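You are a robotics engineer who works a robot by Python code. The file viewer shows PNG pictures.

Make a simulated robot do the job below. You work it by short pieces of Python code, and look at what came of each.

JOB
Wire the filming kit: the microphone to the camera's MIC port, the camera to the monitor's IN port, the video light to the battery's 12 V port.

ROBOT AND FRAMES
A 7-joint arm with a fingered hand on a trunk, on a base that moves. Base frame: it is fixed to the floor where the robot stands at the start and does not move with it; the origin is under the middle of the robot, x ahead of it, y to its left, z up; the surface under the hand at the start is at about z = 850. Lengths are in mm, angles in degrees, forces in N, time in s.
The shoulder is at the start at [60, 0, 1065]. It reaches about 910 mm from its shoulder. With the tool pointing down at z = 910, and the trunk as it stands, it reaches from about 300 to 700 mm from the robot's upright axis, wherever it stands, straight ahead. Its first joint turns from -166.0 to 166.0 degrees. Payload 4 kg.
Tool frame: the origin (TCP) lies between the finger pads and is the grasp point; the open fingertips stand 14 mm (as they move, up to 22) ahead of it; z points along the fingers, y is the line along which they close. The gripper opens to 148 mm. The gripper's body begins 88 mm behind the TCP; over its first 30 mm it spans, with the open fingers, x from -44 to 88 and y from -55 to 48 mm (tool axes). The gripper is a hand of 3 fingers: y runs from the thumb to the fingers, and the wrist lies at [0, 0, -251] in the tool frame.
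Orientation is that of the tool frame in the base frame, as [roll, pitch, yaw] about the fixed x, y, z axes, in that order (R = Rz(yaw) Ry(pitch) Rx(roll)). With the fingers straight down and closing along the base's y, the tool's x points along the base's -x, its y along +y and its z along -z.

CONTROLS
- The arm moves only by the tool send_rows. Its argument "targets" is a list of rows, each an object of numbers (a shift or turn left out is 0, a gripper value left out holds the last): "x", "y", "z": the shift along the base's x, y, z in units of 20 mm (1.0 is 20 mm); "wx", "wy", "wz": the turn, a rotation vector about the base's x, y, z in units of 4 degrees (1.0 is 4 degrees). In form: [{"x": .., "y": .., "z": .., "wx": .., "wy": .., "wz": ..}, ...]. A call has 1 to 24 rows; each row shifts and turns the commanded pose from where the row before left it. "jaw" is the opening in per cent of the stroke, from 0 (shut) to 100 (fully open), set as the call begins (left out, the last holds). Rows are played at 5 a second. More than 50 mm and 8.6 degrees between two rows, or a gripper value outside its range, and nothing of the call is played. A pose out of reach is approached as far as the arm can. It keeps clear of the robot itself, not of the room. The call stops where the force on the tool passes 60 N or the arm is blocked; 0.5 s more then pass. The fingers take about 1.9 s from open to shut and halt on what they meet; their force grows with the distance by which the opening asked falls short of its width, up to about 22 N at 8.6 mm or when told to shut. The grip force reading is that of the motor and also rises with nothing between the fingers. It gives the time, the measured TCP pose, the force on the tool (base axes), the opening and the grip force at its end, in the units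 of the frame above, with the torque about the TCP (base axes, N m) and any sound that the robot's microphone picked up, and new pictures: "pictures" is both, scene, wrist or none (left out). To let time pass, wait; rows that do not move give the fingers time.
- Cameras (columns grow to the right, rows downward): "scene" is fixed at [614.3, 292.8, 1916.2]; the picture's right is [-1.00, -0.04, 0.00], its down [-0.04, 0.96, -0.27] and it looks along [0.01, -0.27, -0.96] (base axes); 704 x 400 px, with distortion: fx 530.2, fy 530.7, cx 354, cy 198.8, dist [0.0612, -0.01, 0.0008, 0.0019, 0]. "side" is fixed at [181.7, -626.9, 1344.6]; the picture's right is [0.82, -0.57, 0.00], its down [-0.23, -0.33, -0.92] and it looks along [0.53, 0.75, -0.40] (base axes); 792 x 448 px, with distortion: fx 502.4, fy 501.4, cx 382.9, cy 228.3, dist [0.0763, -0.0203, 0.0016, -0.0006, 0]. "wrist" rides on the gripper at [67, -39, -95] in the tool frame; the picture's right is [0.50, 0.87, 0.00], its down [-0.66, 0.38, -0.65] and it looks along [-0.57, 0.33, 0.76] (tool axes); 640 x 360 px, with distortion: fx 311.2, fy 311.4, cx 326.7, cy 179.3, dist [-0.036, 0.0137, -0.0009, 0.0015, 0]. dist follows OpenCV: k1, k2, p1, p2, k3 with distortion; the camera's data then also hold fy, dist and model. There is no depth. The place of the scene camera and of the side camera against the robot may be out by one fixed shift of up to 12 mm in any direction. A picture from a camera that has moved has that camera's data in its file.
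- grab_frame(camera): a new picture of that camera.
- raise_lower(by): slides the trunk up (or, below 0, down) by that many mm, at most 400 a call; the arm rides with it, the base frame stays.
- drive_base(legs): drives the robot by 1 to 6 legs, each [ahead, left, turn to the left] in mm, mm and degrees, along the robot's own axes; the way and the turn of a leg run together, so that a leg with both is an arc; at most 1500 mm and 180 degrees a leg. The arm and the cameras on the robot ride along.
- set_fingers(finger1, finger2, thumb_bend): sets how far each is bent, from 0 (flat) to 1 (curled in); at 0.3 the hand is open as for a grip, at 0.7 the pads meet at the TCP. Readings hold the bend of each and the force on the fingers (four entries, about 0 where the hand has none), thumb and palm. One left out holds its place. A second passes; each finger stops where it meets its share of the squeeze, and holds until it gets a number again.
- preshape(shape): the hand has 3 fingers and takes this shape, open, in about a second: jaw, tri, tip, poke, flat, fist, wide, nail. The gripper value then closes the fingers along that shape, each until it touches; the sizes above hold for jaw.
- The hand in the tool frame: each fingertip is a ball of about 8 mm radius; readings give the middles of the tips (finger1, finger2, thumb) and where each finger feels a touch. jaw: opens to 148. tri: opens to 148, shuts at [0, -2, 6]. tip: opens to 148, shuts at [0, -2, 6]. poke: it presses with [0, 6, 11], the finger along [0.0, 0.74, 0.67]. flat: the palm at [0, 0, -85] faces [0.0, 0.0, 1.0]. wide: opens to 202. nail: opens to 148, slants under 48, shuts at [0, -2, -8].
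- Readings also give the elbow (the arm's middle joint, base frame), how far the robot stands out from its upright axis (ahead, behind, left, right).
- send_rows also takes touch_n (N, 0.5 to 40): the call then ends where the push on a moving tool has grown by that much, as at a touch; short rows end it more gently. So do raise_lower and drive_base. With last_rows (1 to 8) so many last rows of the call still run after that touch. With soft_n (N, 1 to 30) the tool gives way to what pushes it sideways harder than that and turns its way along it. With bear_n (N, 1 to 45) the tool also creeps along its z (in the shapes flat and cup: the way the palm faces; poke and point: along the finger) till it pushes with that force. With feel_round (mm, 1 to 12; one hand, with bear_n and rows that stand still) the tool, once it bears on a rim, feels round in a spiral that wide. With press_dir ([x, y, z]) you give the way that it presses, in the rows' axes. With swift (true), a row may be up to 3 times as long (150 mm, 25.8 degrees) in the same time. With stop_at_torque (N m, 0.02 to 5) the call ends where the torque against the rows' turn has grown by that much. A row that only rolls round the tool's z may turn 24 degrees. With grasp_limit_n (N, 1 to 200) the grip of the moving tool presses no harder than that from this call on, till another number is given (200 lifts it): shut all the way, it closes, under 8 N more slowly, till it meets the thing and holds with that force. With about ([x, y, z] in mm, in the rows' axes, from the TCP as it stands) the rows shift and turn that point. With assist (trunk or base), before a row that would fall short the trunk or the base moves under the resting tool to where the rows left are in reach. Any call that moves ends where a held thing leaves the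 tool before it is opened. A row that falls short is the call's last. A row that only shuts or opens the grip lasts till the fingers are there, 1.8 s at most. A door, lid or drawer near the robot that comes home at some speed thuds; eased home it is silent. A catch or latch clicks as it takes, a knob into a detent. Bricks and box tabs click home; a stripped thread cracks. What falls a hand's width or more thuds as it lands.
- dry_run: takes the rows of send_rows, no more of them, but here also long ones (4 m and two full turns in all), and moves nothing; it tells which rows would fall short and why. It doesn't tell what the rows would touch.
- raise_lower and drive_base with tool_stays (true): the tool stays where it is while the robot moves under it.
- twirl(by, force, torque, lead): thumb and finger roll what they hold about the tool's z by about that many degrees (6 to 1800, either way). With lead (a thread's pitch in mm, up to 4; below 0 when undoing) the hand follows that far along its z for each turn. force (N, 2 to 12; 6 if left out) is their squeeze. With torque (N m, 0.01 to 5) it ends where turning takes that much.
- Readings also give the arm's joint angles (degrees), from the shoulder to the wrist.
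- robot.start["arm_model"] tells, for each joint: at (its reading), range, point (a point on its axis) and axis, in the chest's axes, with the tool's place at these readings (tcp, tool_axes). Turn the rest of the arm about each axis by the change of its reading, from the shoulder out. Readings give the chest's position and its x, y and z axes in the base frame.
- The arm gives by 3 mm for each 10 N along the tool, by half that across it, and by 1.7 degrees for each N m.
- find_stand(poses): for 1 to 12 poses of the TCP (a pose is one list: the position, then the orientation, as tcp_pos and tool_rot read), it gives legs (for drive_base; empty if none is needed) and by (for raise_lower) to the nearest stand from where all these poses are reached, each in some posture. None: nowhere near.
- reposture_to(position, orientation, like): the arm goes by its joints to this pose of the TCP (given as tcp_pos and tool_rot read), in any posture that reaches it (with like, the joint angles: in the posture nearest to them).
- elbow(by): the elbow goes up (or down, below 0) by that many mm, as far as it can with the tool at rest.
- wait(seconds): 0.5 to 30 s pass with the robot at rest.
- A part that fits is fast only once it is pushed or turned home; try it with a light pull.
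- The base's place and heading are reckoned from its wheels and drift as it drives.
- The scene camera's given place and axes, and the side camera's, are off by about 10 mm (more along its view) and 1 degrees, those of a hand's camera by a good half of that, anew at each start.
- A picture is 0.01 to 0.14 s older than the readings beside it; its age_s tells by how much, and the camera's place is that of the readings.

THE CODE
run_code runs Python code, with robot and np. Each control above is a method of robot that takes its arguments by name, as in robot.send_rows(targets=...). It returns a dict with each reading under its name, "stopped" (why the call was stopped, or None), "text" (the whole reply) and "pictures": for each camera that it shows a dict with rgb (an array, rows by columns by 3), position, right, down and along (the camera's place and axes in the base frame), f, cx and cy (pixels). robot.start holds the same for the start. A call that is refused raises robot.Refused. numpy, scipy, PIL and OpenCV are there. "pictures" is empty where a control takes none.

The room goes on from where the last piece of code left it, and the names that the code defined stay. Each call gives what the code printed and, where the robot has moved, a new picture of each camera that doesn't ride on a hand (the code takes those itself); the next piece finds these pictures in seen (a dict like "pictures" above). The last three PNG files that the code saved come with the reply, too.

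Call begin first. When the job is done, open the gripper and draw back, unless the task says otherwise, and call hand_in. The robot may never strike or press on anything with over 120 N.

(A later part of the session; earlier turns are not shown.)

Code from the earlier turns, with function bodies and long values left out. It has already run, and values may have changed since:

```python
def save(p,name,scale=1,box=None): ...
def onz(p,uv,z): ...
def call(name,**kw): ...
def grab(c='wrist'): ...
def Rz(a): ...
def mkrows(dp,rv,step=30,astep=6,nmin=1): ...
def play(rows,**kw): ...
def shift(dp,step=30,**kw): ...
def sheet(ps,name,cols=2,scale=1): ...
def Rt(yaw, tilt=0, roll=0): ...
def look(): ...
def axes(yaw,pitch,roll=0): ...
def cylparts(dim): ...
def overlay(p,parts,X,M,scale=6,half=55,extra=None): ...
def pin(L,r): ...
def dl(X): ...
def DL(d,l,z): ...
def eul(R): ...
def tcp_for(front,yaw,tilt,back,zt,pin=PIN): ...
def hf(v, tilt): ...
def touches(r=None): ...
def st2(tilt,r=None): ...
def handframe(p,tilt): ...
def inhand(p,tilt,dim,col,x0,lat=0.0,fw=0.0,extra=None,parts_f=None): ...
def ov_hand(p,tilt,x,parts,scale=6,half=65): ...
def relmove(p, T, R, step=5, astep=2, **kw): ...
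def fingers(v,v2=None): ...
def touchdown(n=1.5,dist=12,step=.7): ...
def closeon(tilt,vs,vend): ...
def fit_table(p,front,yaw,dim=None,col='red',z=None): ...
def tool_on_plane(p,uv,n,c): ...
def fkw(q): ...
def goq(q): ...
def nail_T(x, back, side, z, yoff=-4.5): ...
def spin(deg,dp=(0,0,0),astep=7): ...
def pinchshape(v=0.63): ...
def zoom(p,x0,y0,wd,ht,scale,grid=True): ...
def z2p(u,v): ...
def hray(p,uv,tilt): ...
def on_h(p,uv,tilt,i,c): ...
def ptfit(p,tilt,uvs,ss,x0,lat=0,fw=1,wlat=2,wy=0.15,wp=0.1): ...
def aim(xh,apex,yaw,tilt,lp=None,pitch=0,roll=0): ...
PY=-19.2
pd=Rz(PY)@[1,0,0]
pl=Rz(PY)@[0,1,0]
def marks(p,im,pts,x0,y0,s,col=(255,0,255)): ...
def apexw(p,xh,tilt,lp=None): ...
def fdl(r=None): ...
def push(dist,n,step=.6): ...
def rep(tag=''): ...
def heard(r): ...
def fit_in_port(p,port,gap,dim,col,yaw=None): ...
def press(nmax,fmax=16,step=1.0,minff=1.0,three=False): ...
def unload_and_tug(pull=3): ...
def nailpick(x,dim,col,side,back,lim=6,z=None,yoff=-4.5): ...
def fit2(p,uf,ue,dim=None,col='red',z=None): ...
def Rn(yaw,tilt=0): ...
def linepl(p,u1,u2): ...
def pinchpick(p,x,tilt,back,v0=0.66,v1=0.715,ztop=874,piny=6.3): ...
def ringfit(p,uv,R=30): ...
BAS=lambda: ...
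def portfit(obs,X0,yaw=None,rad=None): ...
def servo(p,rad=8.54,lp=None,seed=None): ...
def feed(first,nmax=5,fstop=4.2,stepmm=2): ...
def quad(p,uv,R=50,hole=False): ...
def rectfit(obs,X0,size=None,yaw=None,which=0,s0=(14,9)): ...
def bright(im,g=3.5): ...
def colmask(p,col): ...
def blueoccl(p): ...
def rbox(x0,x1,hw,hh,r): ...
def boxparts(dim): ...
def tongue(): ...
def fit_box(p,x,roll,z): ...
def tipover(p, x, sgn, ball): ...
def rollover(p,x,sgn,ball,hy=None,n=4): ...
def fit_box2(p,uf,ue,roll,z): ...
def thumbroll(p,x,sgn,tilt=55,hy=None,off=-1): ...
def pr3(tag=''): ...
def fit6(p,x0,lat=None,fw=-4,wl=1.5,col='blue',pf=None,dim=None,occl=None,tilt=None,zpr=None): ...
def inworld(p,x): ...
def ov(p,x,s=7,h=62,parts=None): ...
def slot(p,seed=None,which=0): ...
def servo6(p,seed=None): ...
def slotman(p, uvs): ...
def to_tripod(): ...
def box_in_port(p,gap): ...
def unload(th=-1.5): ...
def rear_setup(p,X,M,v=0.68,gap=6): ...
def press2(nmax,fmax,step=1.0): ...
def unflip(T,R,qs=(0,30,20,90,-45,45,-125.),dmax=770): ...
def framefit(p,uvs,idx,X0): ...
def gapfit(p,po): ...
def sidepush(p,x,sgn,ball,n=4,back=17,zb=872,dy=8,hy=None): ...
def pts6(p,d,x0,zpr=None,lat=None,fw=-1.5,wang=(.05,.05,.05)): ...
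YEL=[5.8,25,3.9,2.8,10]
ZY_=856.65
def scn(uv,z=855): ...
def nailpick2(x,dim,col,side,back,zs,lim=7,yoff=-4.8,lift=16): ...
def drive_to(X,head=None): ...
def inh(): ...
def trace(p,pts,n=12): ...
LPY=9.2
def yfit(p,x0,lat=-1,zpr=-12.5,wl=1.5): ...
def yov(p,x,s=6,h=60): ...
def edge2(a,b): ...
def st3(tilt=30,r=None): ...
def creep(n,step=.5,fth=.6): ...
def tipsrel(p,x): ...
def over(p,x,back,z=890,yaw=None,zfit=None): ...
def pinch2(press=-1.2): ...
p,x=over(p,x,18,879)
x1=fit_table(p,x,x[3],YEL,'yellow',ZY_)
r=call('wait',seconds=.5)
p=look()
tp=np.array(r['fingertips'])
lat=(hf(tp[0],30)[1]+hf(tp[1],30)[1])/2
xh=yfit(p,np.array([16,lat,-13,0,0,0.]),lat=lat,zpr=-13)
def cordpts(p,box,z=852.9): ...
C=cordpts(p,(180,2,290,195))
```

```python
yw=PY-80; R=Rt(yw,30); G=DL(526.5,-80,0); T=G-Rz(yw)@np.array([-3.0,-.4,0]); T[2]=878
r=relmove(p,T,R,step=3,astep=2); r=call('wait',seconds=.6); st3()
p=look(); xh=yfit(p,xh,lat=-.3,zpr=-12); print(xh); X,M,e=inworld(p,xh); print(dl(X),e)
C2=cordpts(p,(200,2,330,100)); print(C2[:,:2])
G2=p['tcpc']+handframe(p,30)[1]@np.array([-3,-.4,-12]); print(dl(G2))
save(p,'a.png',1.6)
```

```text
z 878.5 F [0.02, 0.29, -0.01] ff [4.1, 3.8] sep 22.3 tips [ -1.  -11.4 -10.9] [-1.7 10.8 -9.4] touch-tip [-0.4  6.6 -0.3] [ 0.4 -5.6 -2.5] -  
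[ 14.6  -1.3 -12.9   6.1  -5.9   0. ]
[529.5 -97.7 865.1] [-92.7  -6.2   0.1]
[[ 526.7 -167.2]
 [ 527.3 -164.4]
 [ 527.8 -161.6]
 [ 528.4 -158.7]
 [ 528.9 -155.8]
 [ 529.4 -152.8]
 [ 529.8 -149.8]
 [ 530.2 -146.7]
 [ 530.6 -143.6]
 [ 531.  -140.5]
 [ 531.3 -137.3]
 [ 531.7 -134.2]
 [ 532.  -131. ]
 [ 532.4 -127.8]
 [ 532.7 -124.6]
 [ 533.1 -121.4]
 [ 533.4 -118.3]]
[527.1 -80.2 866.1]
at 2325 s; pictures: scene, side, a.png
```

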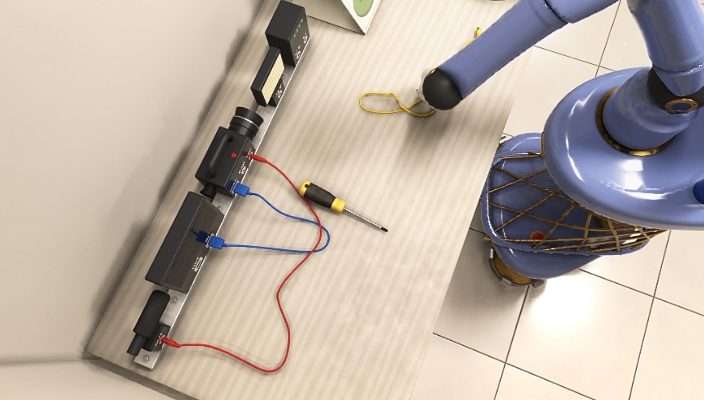

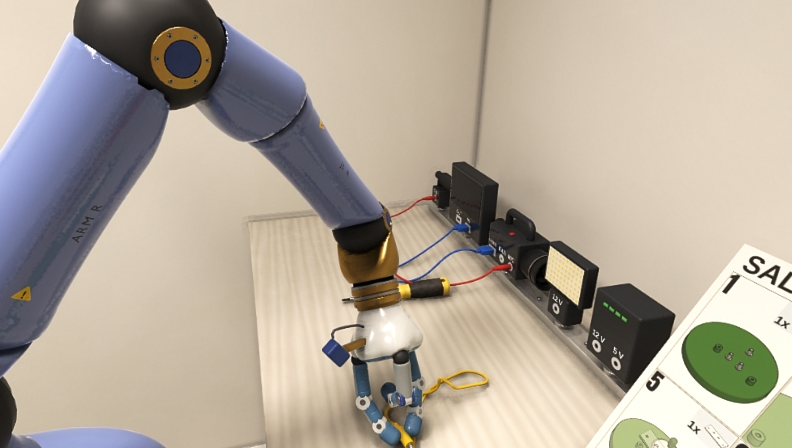

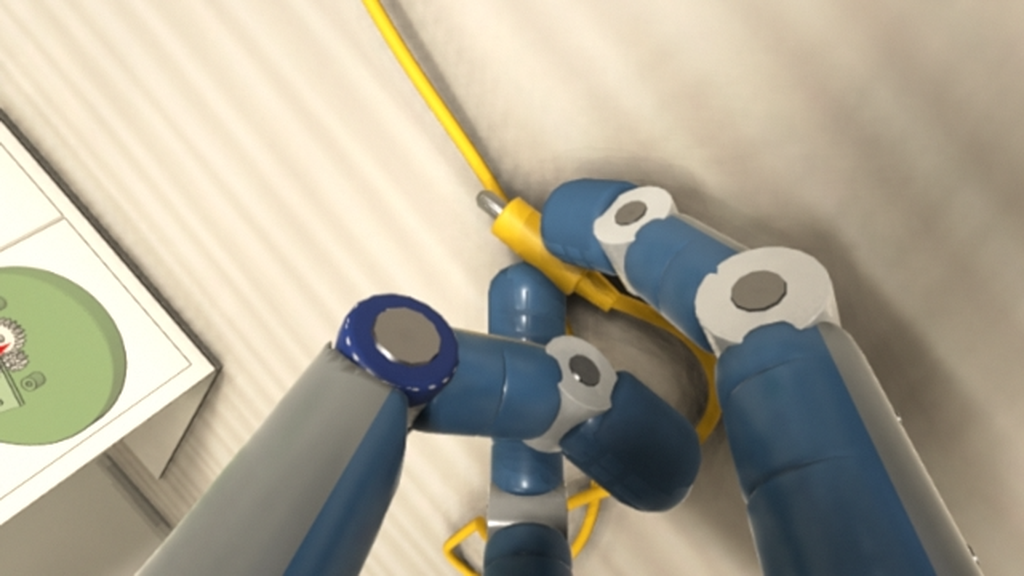

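```python
print(dl(onz(p,(567/1.6,328/1.6),853)))
r=shift(14*pd-6*pl,step=2); r=call('wait',seconds=.8); st3(); p=look()
C2=cordpts(p,(150,2,330,115)); print(C2[:,:2])
G2=p['tcpc']+handframe(p,30)[1]@np.array([-3,-.4,-12]); print(dl(G2))
save(p,'a.png',1.6)
```

```text
[546.2 -63.5 853. ]
z 878.7 F [0.1, -0.1, -0.07] ff [4.0, 3.9] sep 22.3 tips [ -1.  -11.4 -10.9] [-1.7 10.8 -9.4] touch-tip [ 0.   6.7 -0.8] [ 0.3 -5.9 -1.2] -  
[[ 529.9 -159.3]
 [ 530.5 -156.6]
 [ 531.1 -154. ]
 [ 531.7 -151.3]
 [ 532.2 -148.5]
 [ 532.7 -145.7]
 [ 533.2 -142.9]
 [ 533.7 -140. ]
 [ 534.1 -137.1]
 [ 534.6 -134.2]
 [ 535.  -131.3]
 [ 535.5 -128.4]
 [ 535.9 -125.4]
 [ 536.4 -122.5]
 [ 536.9 -119.6]
 [ 537.4 -116.6]
 [ 537.8 -113.7]
 [ 538.6 -111. ]
 [ 539.8 -108.6]]
[541.3 -84.2 866.8]
at 2328 s; pictures: scene, side, a.png
```

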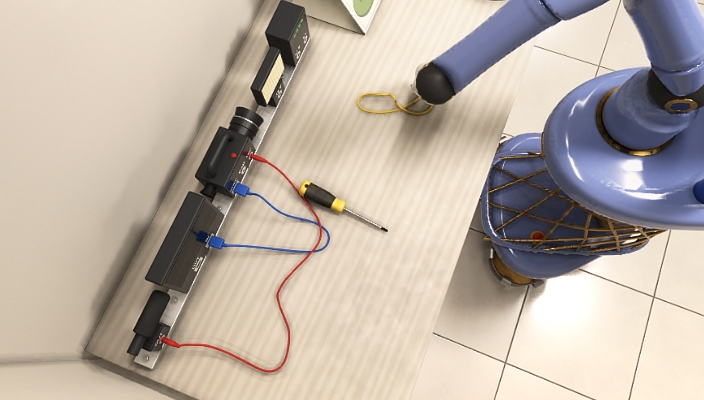

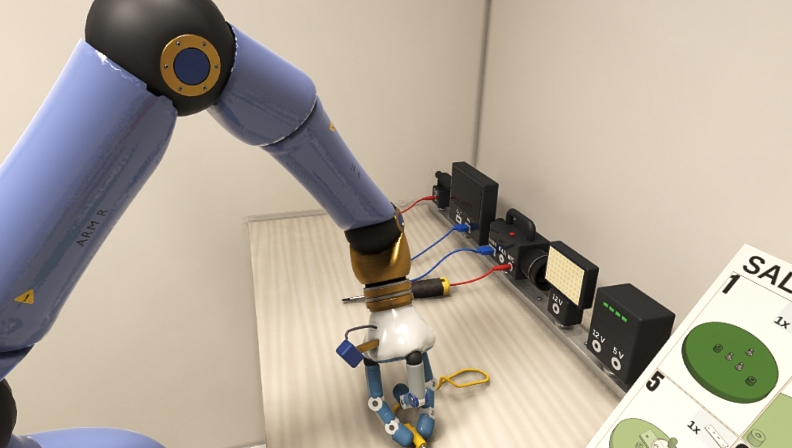

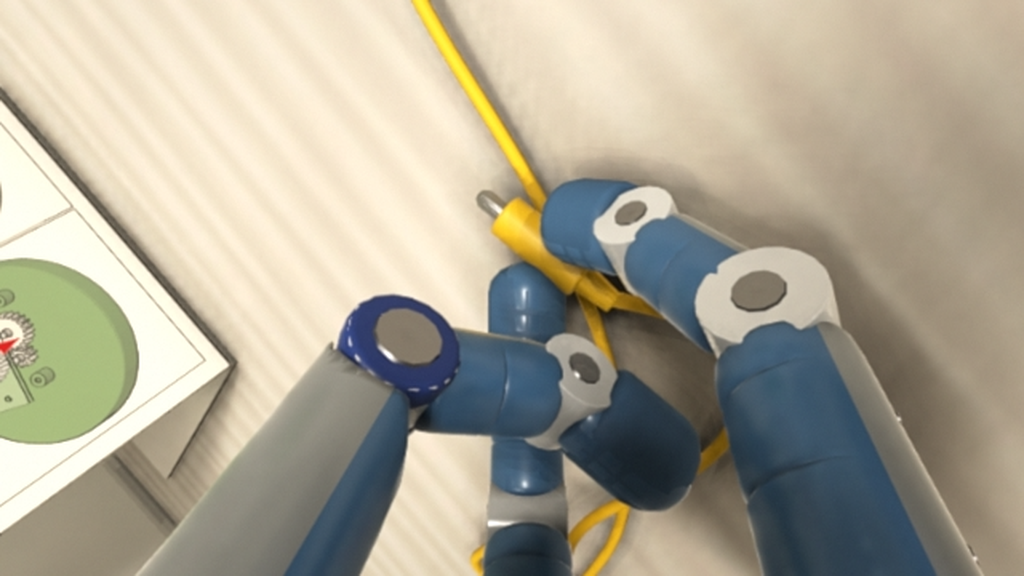

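```python
O,Rr=handframe(p,30)
def relh(uv,z=852.8): return ((onz(p,uv,z)-O)@Rr)
for uv in [(470,85),(505,143),(530,185),(541,205),(592,315),(600,335),(607,355)]:
    print(uv,relh((uv[0]/1.6,uv[1]/1.6)))
xh=yfit(p,xh,lat=-.3,zpr=-12); print(xh)
```

```text
(470, 85) [ 46.3 -16.7 -25.7]
(505, 143) [ 29.7 -10.4 -25.8]
(530, 185) [ 17.6  -5.7 -25.9]
(541, 205) [ 11.9  -3.3 -25.9]
(592, 315) [-18.6  12.8 -26.1]
(600, 335) [-24.2  16.2 -26.2]
(607, 355) [-29.7  19.9 -26.2]
[ 14.6  -1.3 -13.2   5.2  -7.4   0. ]
at 2328 s; pictures: none, as the robot has not moved
```

```python
r=shift(Rr@np.array([0,6.0,-2.5]),step=1.5); r=call('wait',seconds=.6); st3(); p=look()
O,Rr=handframe(p,30)
m=colmask(p,'yellow')
for v in (70,90,105,115,198,206,214):
    u0,u1=(280,345) if v<150 else (360,392)
    w_=m[v,u0:u1]
    if w_.sum()>3: u=u0+(w_*np.arange(len(w_))).sum()/w_.sum(); print(v,round(u,1),round(w_.sum(),1),relh((u,v)))
save(zoom(p,270,70,170,170,5),'a.png')
```

```text
z 875.9 F [-0.21, -0.23, -0.5] ff [4.0, 3.9] sep 22.3 tips [ -1.  -11.4 -10.9] [-1.7 10.8 -9.4] touch-tip [ 0.6  6.  -1.4] [ 0.3 -5.5 -2. ] -  
70 314.2 12.0 [ 33.2 -18.2 -22.1]
90 326.3 11.6 [ 24.4 -14.9 -22.1]
105 334.6 11.1 [ 18.  -12.2 -22.1]
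115 339.7 9.6 [ 13.8 -10.3 -22.2]
198 377.1 9.4 [-21.    8.4 -22.4]
206 379.7 9.1 [-24.3  10.7 -22.4]
214 382.4 9.1 [-27.6  12.9 -22.4]
at 2330 s; pictures: scene, side, a.png
```

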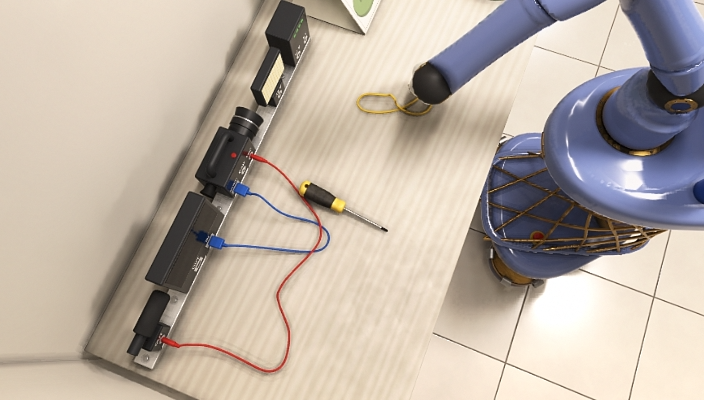

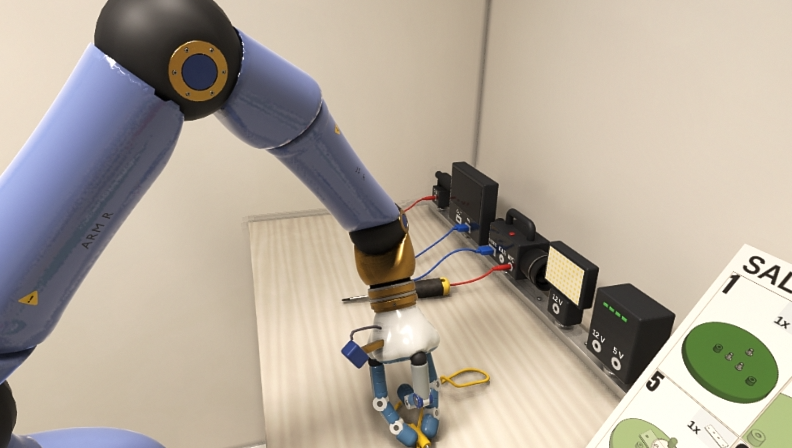

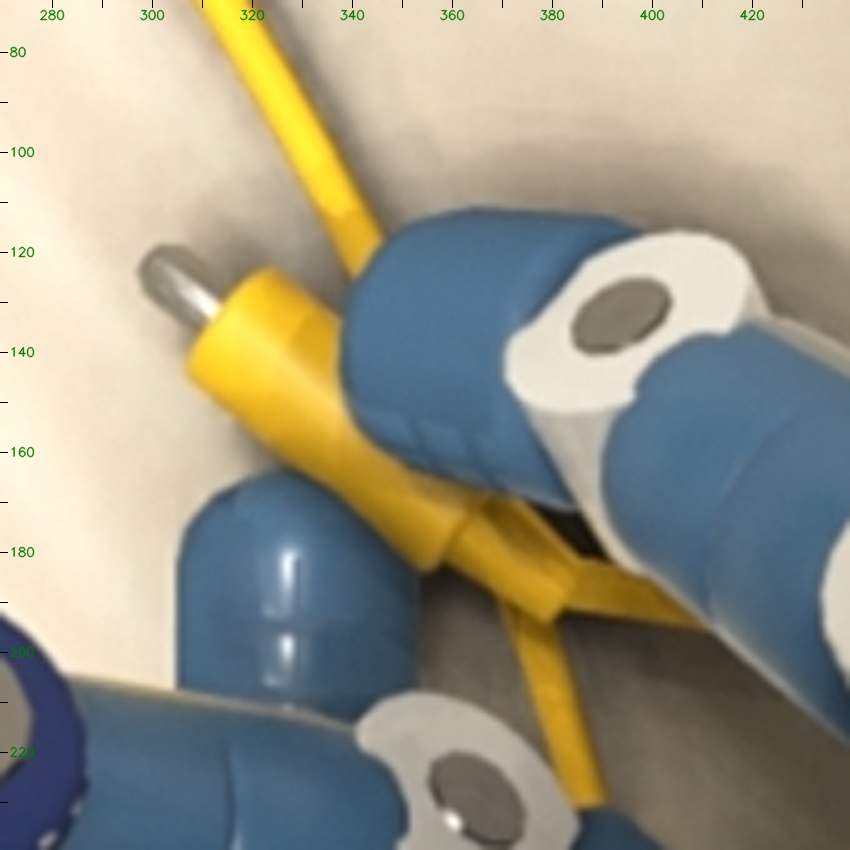

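```python
ims=[]
for i in range(9):
    r=call('send_rows',targets=mkrows([0,0,-.8],[0,0,0],.4)+[{}]*3); st3()
    ims.append(zoom(grab(),285,100,120,110,3,False))
    if r['mean force'][2]>3.5 or r['stopped']: break
sheet(ims,'a.png',3)
```

```text
z 875.6 F [0.08, 0.02, -0.22] ff [4.0, 3.9] sep 22.3 tips [ -1.  -11.4 -10.9] [-1.7 10.8 -9.4] touch-tip [-0.2  5.9 -1.5] [ 0.1 -5.9 -1.8] -  
z 874.1 F [-0.04, -0.01, -0.1] ff [4.0, 3.9] sep 22.3 tips [ -1.  -11.4 -10.9] [-1.7 10.8 -9.4] touch-tip [-0.1  6.3 -1.1] [-0.1 -5.8 -2.6] -  
z 873.6 F [0.18, -0.17, -0.3] ff [4.0, 4.0] sep 22.3 tips [ -1.  -11.4 -10.9] [-1.7 10.8 -9.4] touch-tip [ 0.2  6.  -1. ] [ 0.1 -5.4 -2.4] -  
z 872.8 F [0.26, -0.19, 0.93] ff [4.3, 4.2] sep 22.3 tips [ -1.  -11.4 -10.9] [-1.7 10.8 -9.4] touch-tip [-0.4  6.7 -0.3] [ 0.  -5.7 -1.3] -  
z 872.3 F [0.02, -0.51, 1.99] ff [4.5, 4.6] sep 21.3 tips [ -0.5 -10.5  -8.8] [-1.7 10.8 -9.4] touch-tip [-1.2  5.2 -2.8] [ 1.5 -6.  -1.4] -  
z 872.1 F [-0.04, -1.59, 2.53] ff [4.6, 4.7] sep 21.3 tips [ -0.5 -10.5  -8.8] [-0.2 10.8 -8.6] touch-tip [ 0.2  5.4 -1.2] [-0.4 -6.  -2.3] -  
z 871.7 F [0.1, -1.54, 2.93] ff [4.8, 4.7] sep 21.3 tips [ -0.5 -10.5  -8.8] [-0.2 10.8 -8.6] touch-tip [-0.8  5.2 -1.4] [-0.5 -4.7 -2.6] -  
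z 868.7 F [0.6, -1.11, 3.72] ff [5.0, 5.0] sep 21.4 tips [  0.9 -10.6  -9.2] [-0.2 10.8 -8.6] touch-tip [-1.3  5.6 -1.9] [ 0.4 -4.5 -1.1] -
at 2339 s; pictures: scene, side, a.png
```

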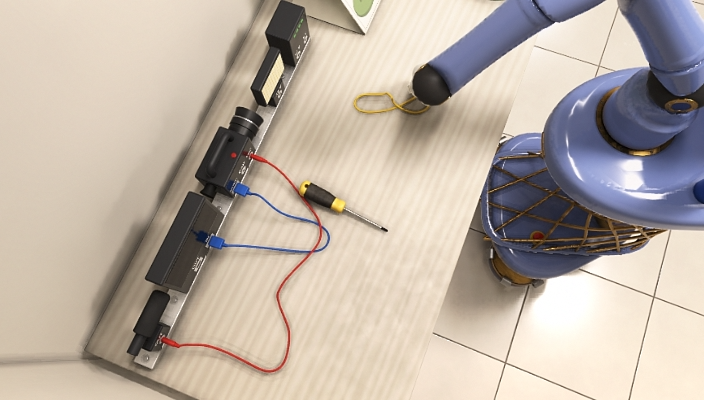

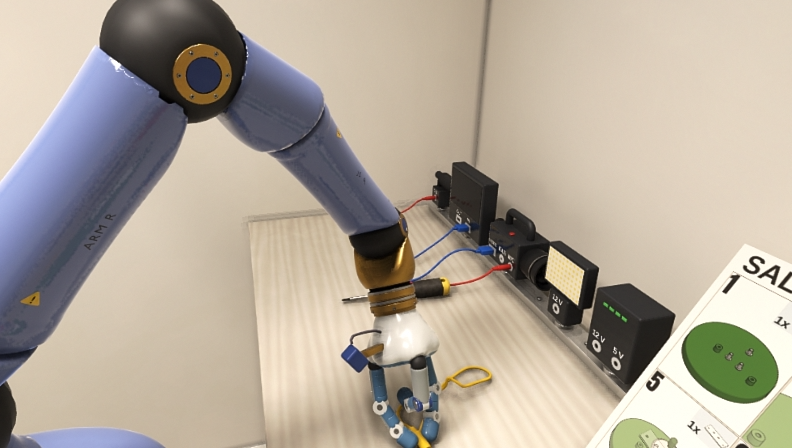

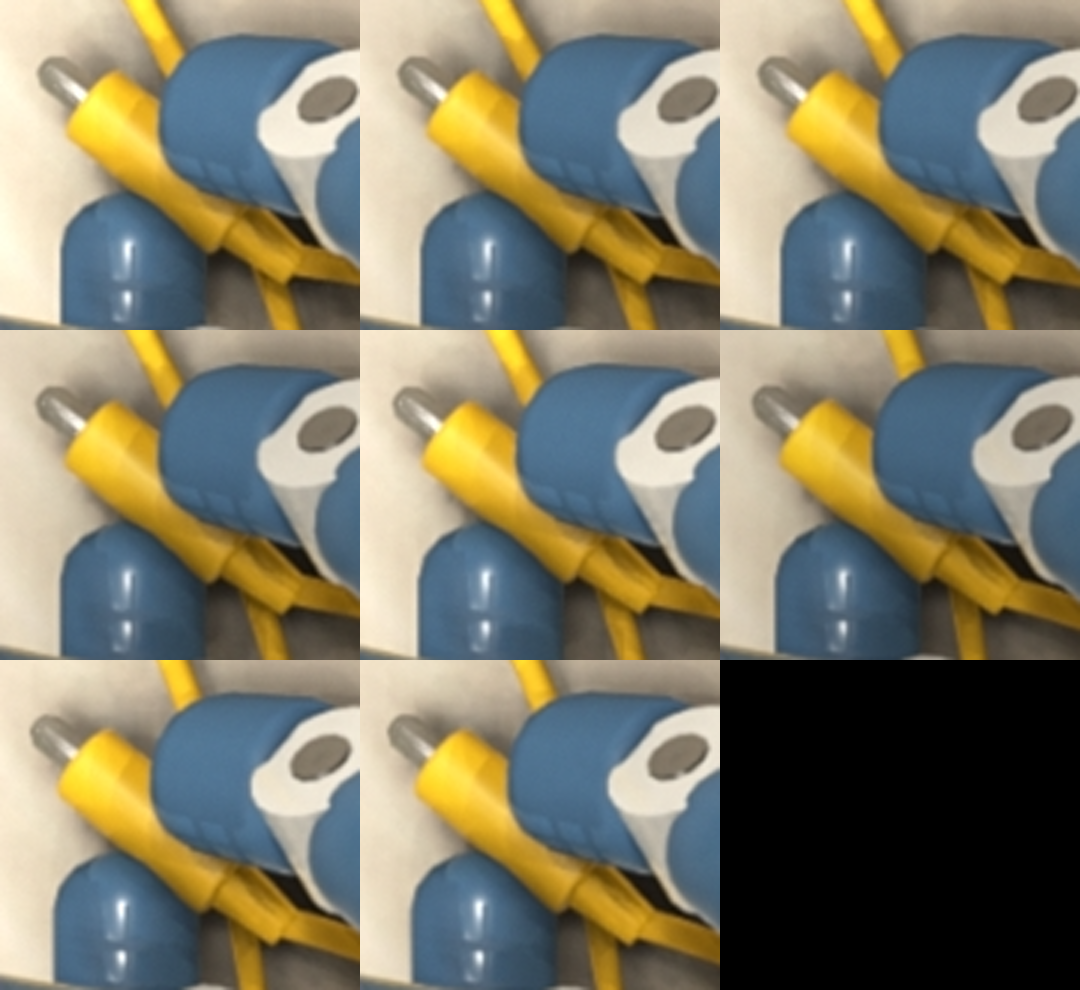

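```python
r=shift([0,0,4],step=1); r=call('wait',seconds=.6); st3(); p=look()
O,Rr=handframe(p,30); m=colmask(p,'yellow')
def cordline(p):
    global O,Rr
    O,Rr=handframe(p,30); m=colmask(p,'yellow'); out=[]
    for v in (60,75,90,100,108,202,208,216):
        u0,u1=(280,365) if v<150 else (355,400)
        w_=m[v,u0:u1]
        if 6<w_.sum()<14: u=u0+(w_*np.arange(len(w_))).sum()/w_.sum(); out.append(relh((u,v),852.3))
    out=np.array(out); print(out[:,:2].round(1).tolist()); return np.polyfit(out[:,0],out[:,1],2)
c=cordline(p); print('cord lat at fwd -1',np.polyval(c,-1))
xh=yfit(p,xh,lat=-.3,zpr=-12); print(xh)
save(zoom(p,270,70,170,170,5),'a.png')
```

```text
z 873.0 F [0.28, 0.4, -0.27] ff [4.1, 4.0] sep 22.8 tips [ -1.1 -11.9  -9.9] [-1.6 10.9 -9.6] touch-tip [-0.9  7.6 -2.5] [-0.6 -6.  -2.2] -  
[[30.9, -24.7], [24.7, -22.2], [18.5, -19.7], [14.6, -17.8], [11.4, -16.3], [-23.7, 7.5], [-25.9, 9.4], [-28.8, 12.1]]
cord lat at fwd -1 -9.143711595876761
[ 14.2  -1.8 -11.7   5.5  -5.2   0. ]
at 2341 s; pictures: scene, side, a.png
```

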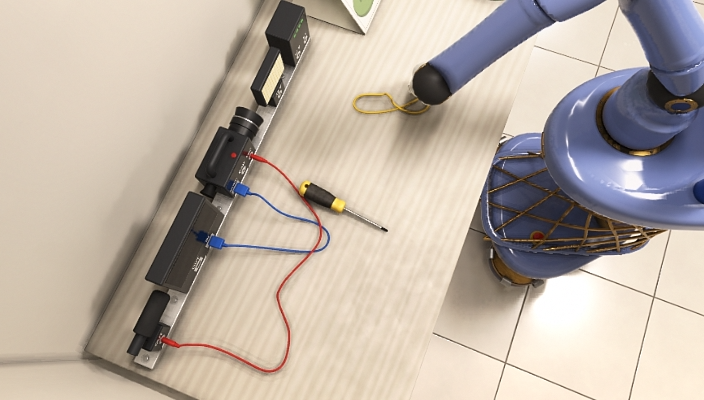

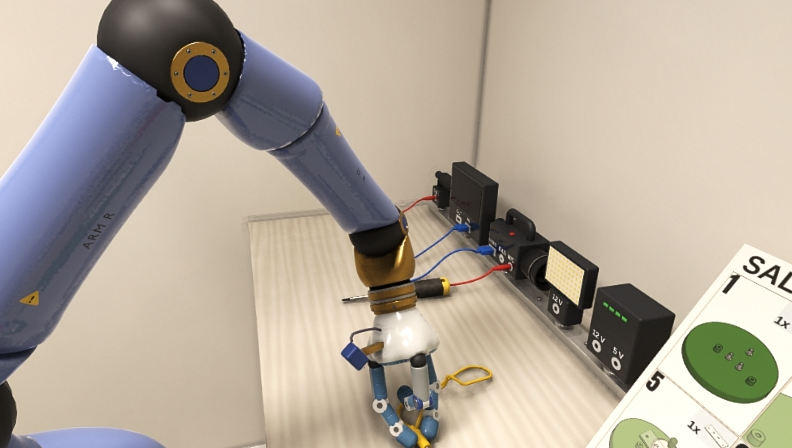

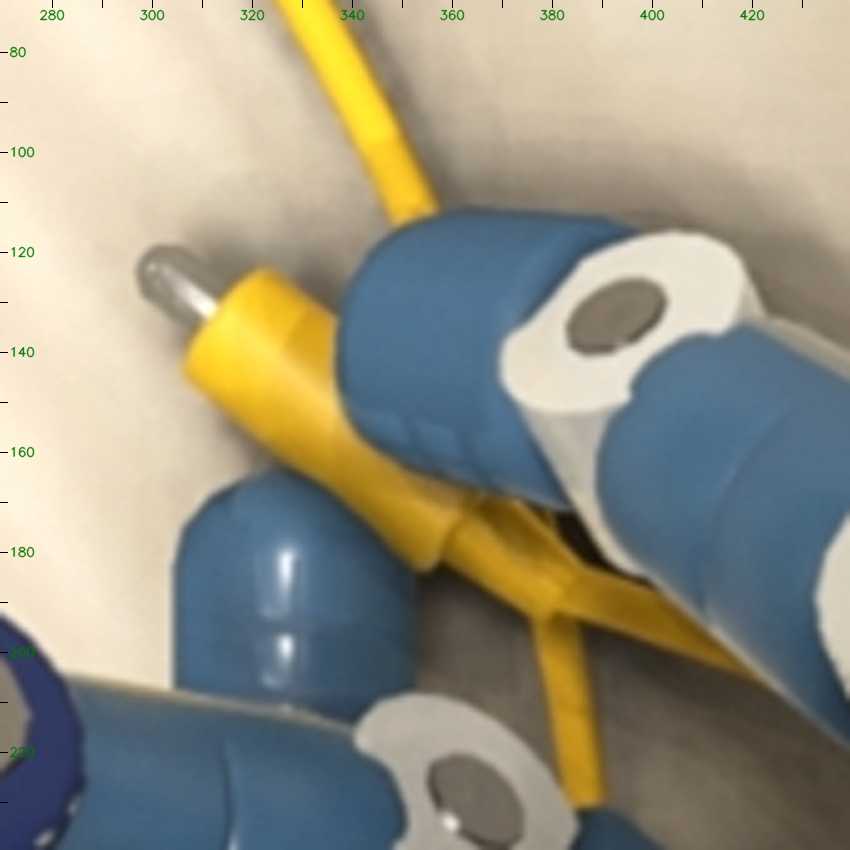

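```python
r=shift([0,0,2.5],step=1)
r=play(mkrows(Rr@np.array([0,-8.0,0]),-4*Rr[:,1],1.5,1)); r=call('wait',seconds=.6); st3(); p=look()
c=cordline(p); print('cord lat at fwd -1',np.polyval(c,-1)); print(inworld(p,xh)[2], p['tcpc'])
save(zoom(p,270,70,170,170,5),'a.png')
```

```text
z 875.4 F [-0.12, 0.17, -0.09] ff [4.1, 4.1] sep 22.8 tips [ -1.1 -11.9  -9.9] [-1.6 10.9 -9.6] touch-tip [ 0.1  6.8 -1.8] [ 0.4 -6.1 -1.9] -  
[[45.4, -6.2], [38.1, -3.7], [33.2, -2.0], [29.3, -0.7]]
cord lat at fwd -1 8.87528890196262
[-93.3  -1.6  -0.1] [ 479.9 -263.9  875.6]
at 2344 s; pictures: scene, side, a.png
```

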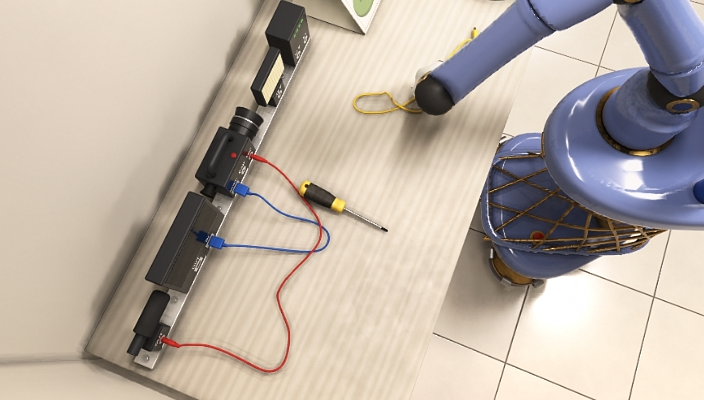

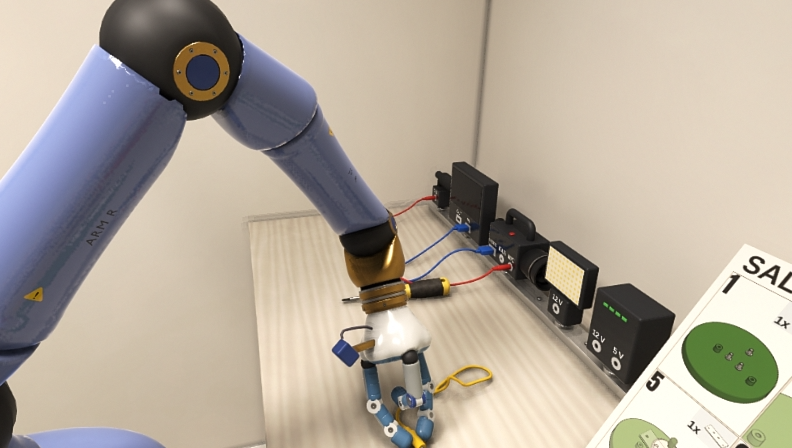

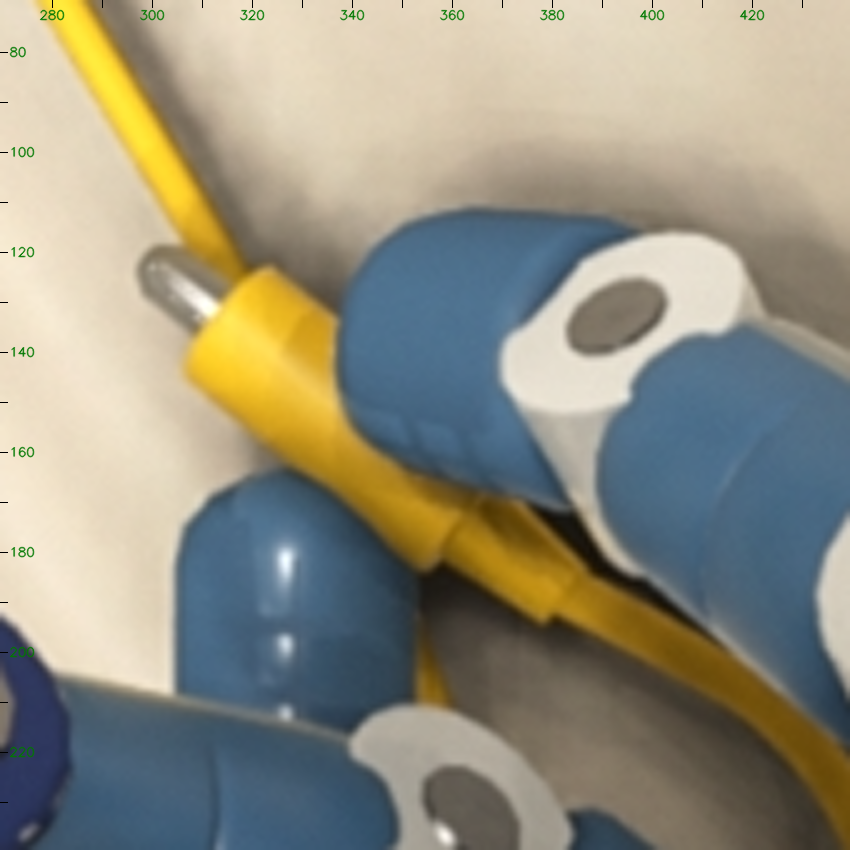

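```python
r=shift(Rz(PY-80)@np.array([0,9.5,0]),step=1.5); r=call('wait',seconds=.6); st3(); p=look()
c=cordline(p); print('cord lat at fwd -2',np.polyval(c,-2))
save(zoom(p,270,70,170,170,5),'a.png')
```

```text
z 875.2 F [0.24, 0.1, 0.04] ff [4.1, 4.0] sep 22.8 tips [ -1.1 -11.9  -9.9] [-1.6 10.9 -9.6] touch-tip [ 0.5  6.5 -2.4] [ 0.  -6.2 -1.5] -  
[[44.6, -14.4], [37.6, -11.9], [30.6, -9.4], [26.0, -7.7], [22.2, -6.4], [-19.0, 13.8], [-21.5, 15.4]]
cord lat at fwd -2 4.689679173832743
at 2346 s; pictures: scene, side, a.png
```

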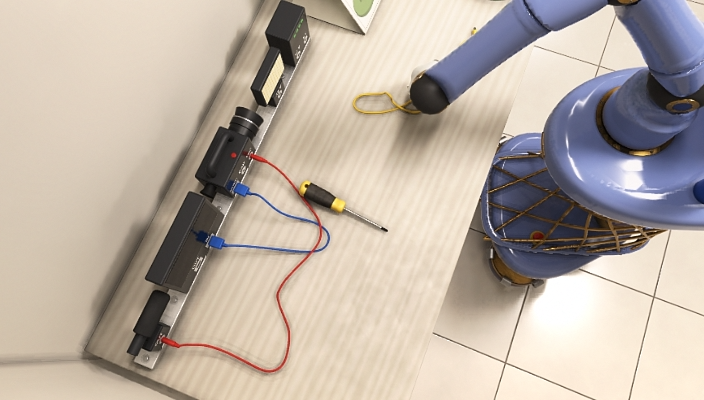

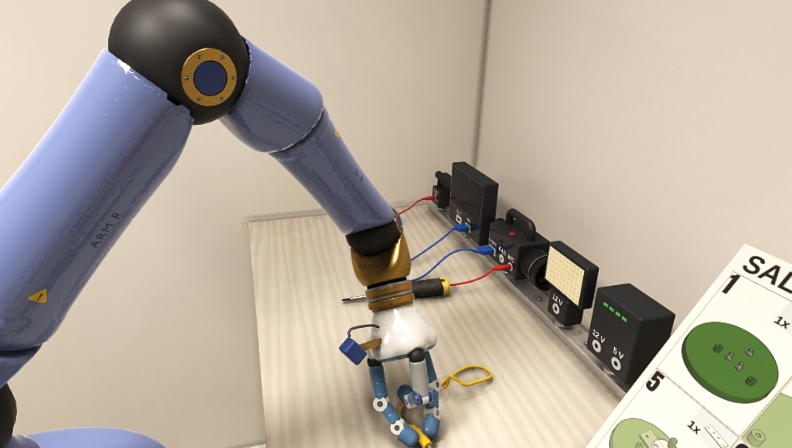

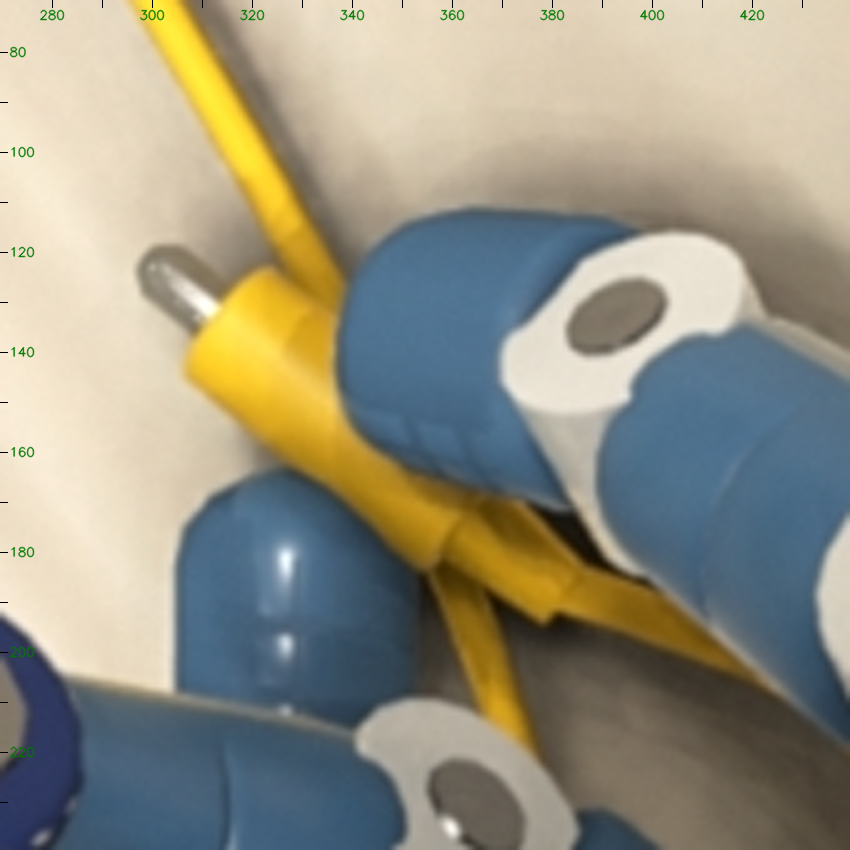

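```python
r=shift(Rz(PY-80)@np.array([0,4,0]),step=1.5); r=call('wait',seconds=.6)
ims=[]
for i in range(8):
    r=call('send_rows',targets=mkrows([0,0,-.7],[0,0,0],.4)+[{}]*3); st3(); p=look(); c=cordline(p); print('   lat',np.polyval(c,-2))
    ims.append(zoom(p,285,80,120,140,3,False))
    if r['mean force'][2]>.5 or r['stopped']: break
sheet(ims,'a.png',3)
```

```text
z 876.2 F [0.1, -0.16, 0.03] ff [4.3, 4.1] sep 22.8 tips [ -1.1 -11.9  -9.9] [-1.6 10.9 -9.6] touch-tip [-0.5  6.8 -2.5] [-0.2 -6.2 -2.1] -  
[[41.6, -16.5], [34.6, -14.0], [27.6, -11.6], [23.1, -9.9], [19.4, -8.5], [-21.1, 12.1], [-23.6, 13.7], [-27.0, 15.9]]
   lat 1.4823440953210394
z 873.6 F [-0.02, -0.2, -0.29] ff [4.1, 4.2] sep 22.8 tips [ -1.1 -11.9  -9.9] [-1.6 10.9 -9.6] touch-tip [-0.3  8.1 -2.8] [ 0.5 -6.5 -1.6] -  
[[41.5, -16.6], [34.6, -14.2], [27.6, -11.7], [23.1, -10.0], [19.4, -8.7], [-20.8, 11.7], [-23.3, 13.4], [-26.7, 15.4]]
   lat 1.326885684365617
z 873.1 F [0.37, 0.6, 0.19] ff [4.1, 4.1] sep 22.8 tips [ -1.1 -11.9  -9.9] [-1.6 10.9 -9.6] touch-tip [ 0.6  6.6 -2.1] [ 0.4 -5.9 -1.4] -  
[[41.0, -17.1], [34.2, -14.7], [27.3, -12.3], [22.8, -10.6], [19.2, -9.2], [-20.5, 11.1], [-22.9, 12.7], [-26.4, 14.7]]
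   lat 0.7593370801779519
z 873.7 F [0.06, 0.14, 0.55] ff [4.4, 4.4] sep 22.8 tips [ -1.1 -11.9  -9.9] [-1.6 10.9 -9.6] touch-tip [-0.7  7.1 -1.1] [ 0.9 -5.9 -1.4] -  
[[39.9, -18.0], [33.2, -15.6], [26.5, -13.2], [22.1, -11.4], [18.7, -10.0], [-19.8, 10.9], [-22.2, 12.5], [-25.7, 14.3]]
   lat 0.21055128802451994
at 2352 s; pictures: scene, side, a.png
```

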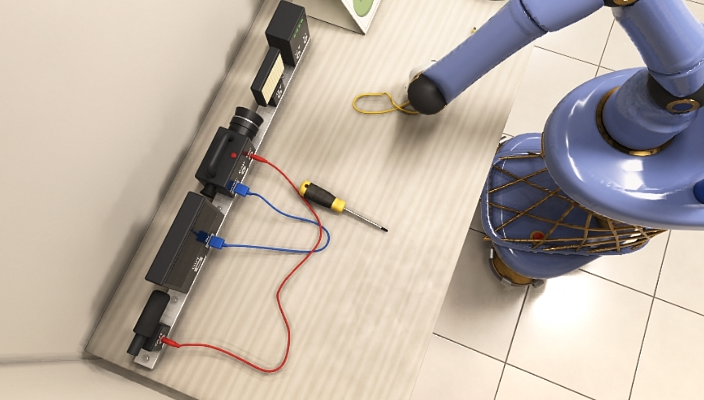

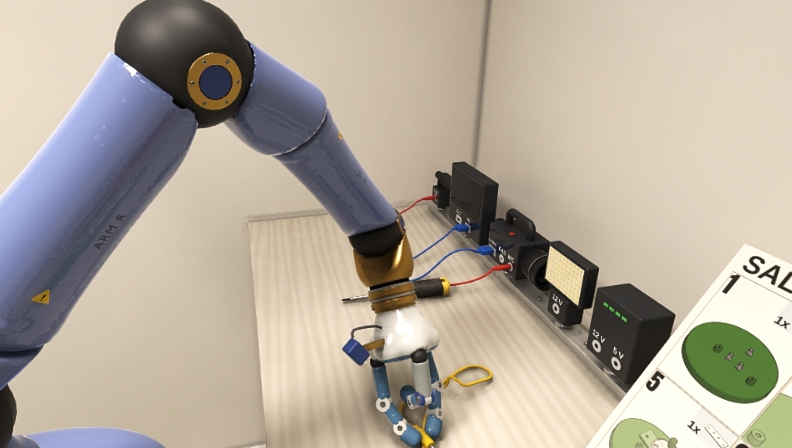

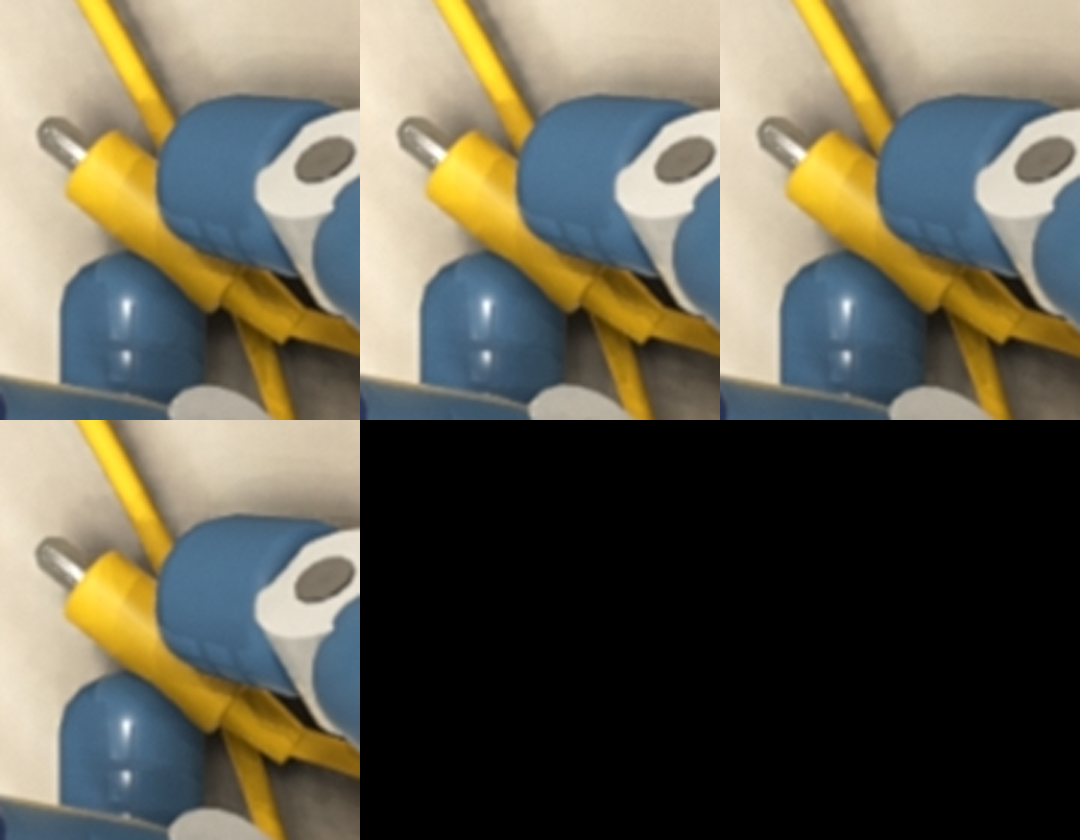

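```python
ims=[]
for v in (0.686,0.680,0.676):
    r=fingers(v); st3(); ims.append(zoom(grab(),285,80,120,140,3,False))
    if max(r['finger forces'][:2])<1.3: break
sheet(ims,'a.png',3)
```

```text
z 873.5 F [-0.39, 0.09, 0.34] ff [1.9, 2.3] sep 22.6 tips [  1.2 -10.3  -6.9] [-0.4 12.2 -8.1] touch-tip [-1.5  5.5 -2.2] [ 0.5 -6.5 -2.4] -  
z 873.9 F [-0.16, 0.12, 0.38] ff [2.4, 1.7] sep 19.5 tips [  1.2 -10.3  -6.9] [-1.1  9.1 -6.3] touch-tip [-0.5  4.5 -3.6] [ 0.9 -5.1 -5.7] -  
z 873.6 F [-0.05, -0.05, 0.53] ff [0.2, 0.0] sep 23.3 tips [ -0.4 -11.4  -7.7] [-3.9 11.6 -8. ]
at 2356 s; pictures: scene, side, a.png
```

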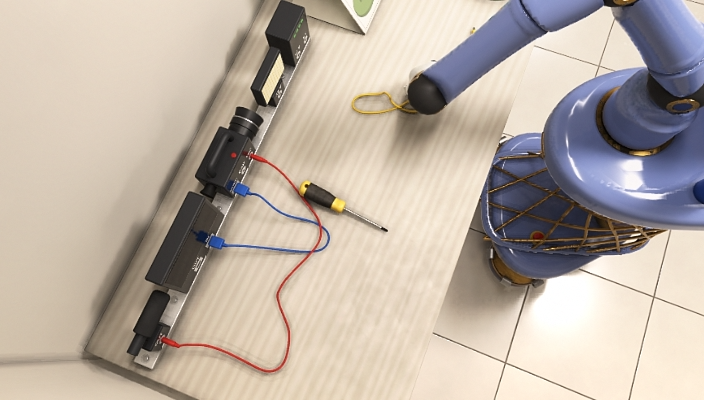

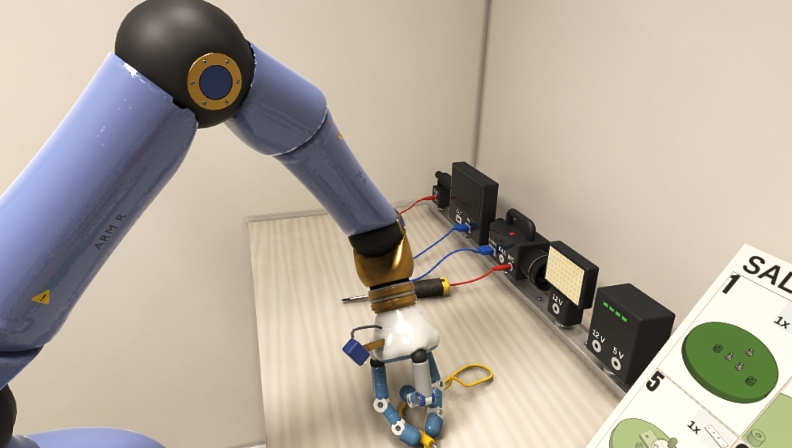

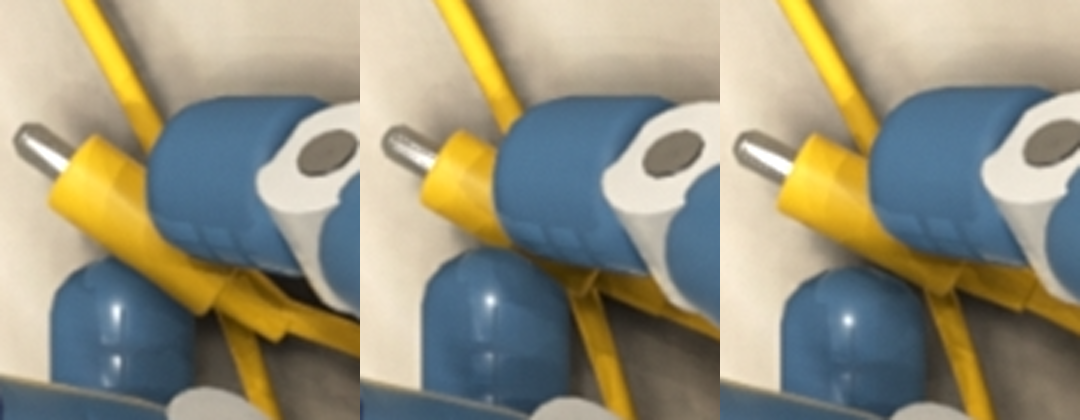

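```python
p=look()
for zpr in (-13,-16):
    xq=yfit(p,np.array([17,0,-15,10,0,0.]),lat=None,zpr=zpr,wl=.3); X,M,e=inworld(p,xq); print(xq,dl(X),e, 'z at 17',(X-17*M[:,0])[2])
c=cordline(p); print(np.polyval(c,-2))
save(yov(p,xq,7,70),'a.png'); save(grab('side'),'c.png',8,box=(380,380,480,448))
```

```text
[14.8 -1.2 -9.2 14.6 -0.7  0. ] [ 554.1 -102.6  864.9] [-84.2   2.9  -0.8] z at 17 864.035572101002
[14.9 -1.1 -9.5 14.6 -0.7  0. ] [ 554.2 -102.6  864.6] [-84.2   2.9  -0.8] z at 17 863.7796431229543
[[42.4, -16.3], [35.6, -13.9], [28.8, -11.4], [24.3, -9.8], [20.7, -8.4], [-18.7, 11.9], [-21.2, 13.5], [-24.4, 15.7]]
2.3892529076304814
at 2356 s; pictures: a.png, c.png
```

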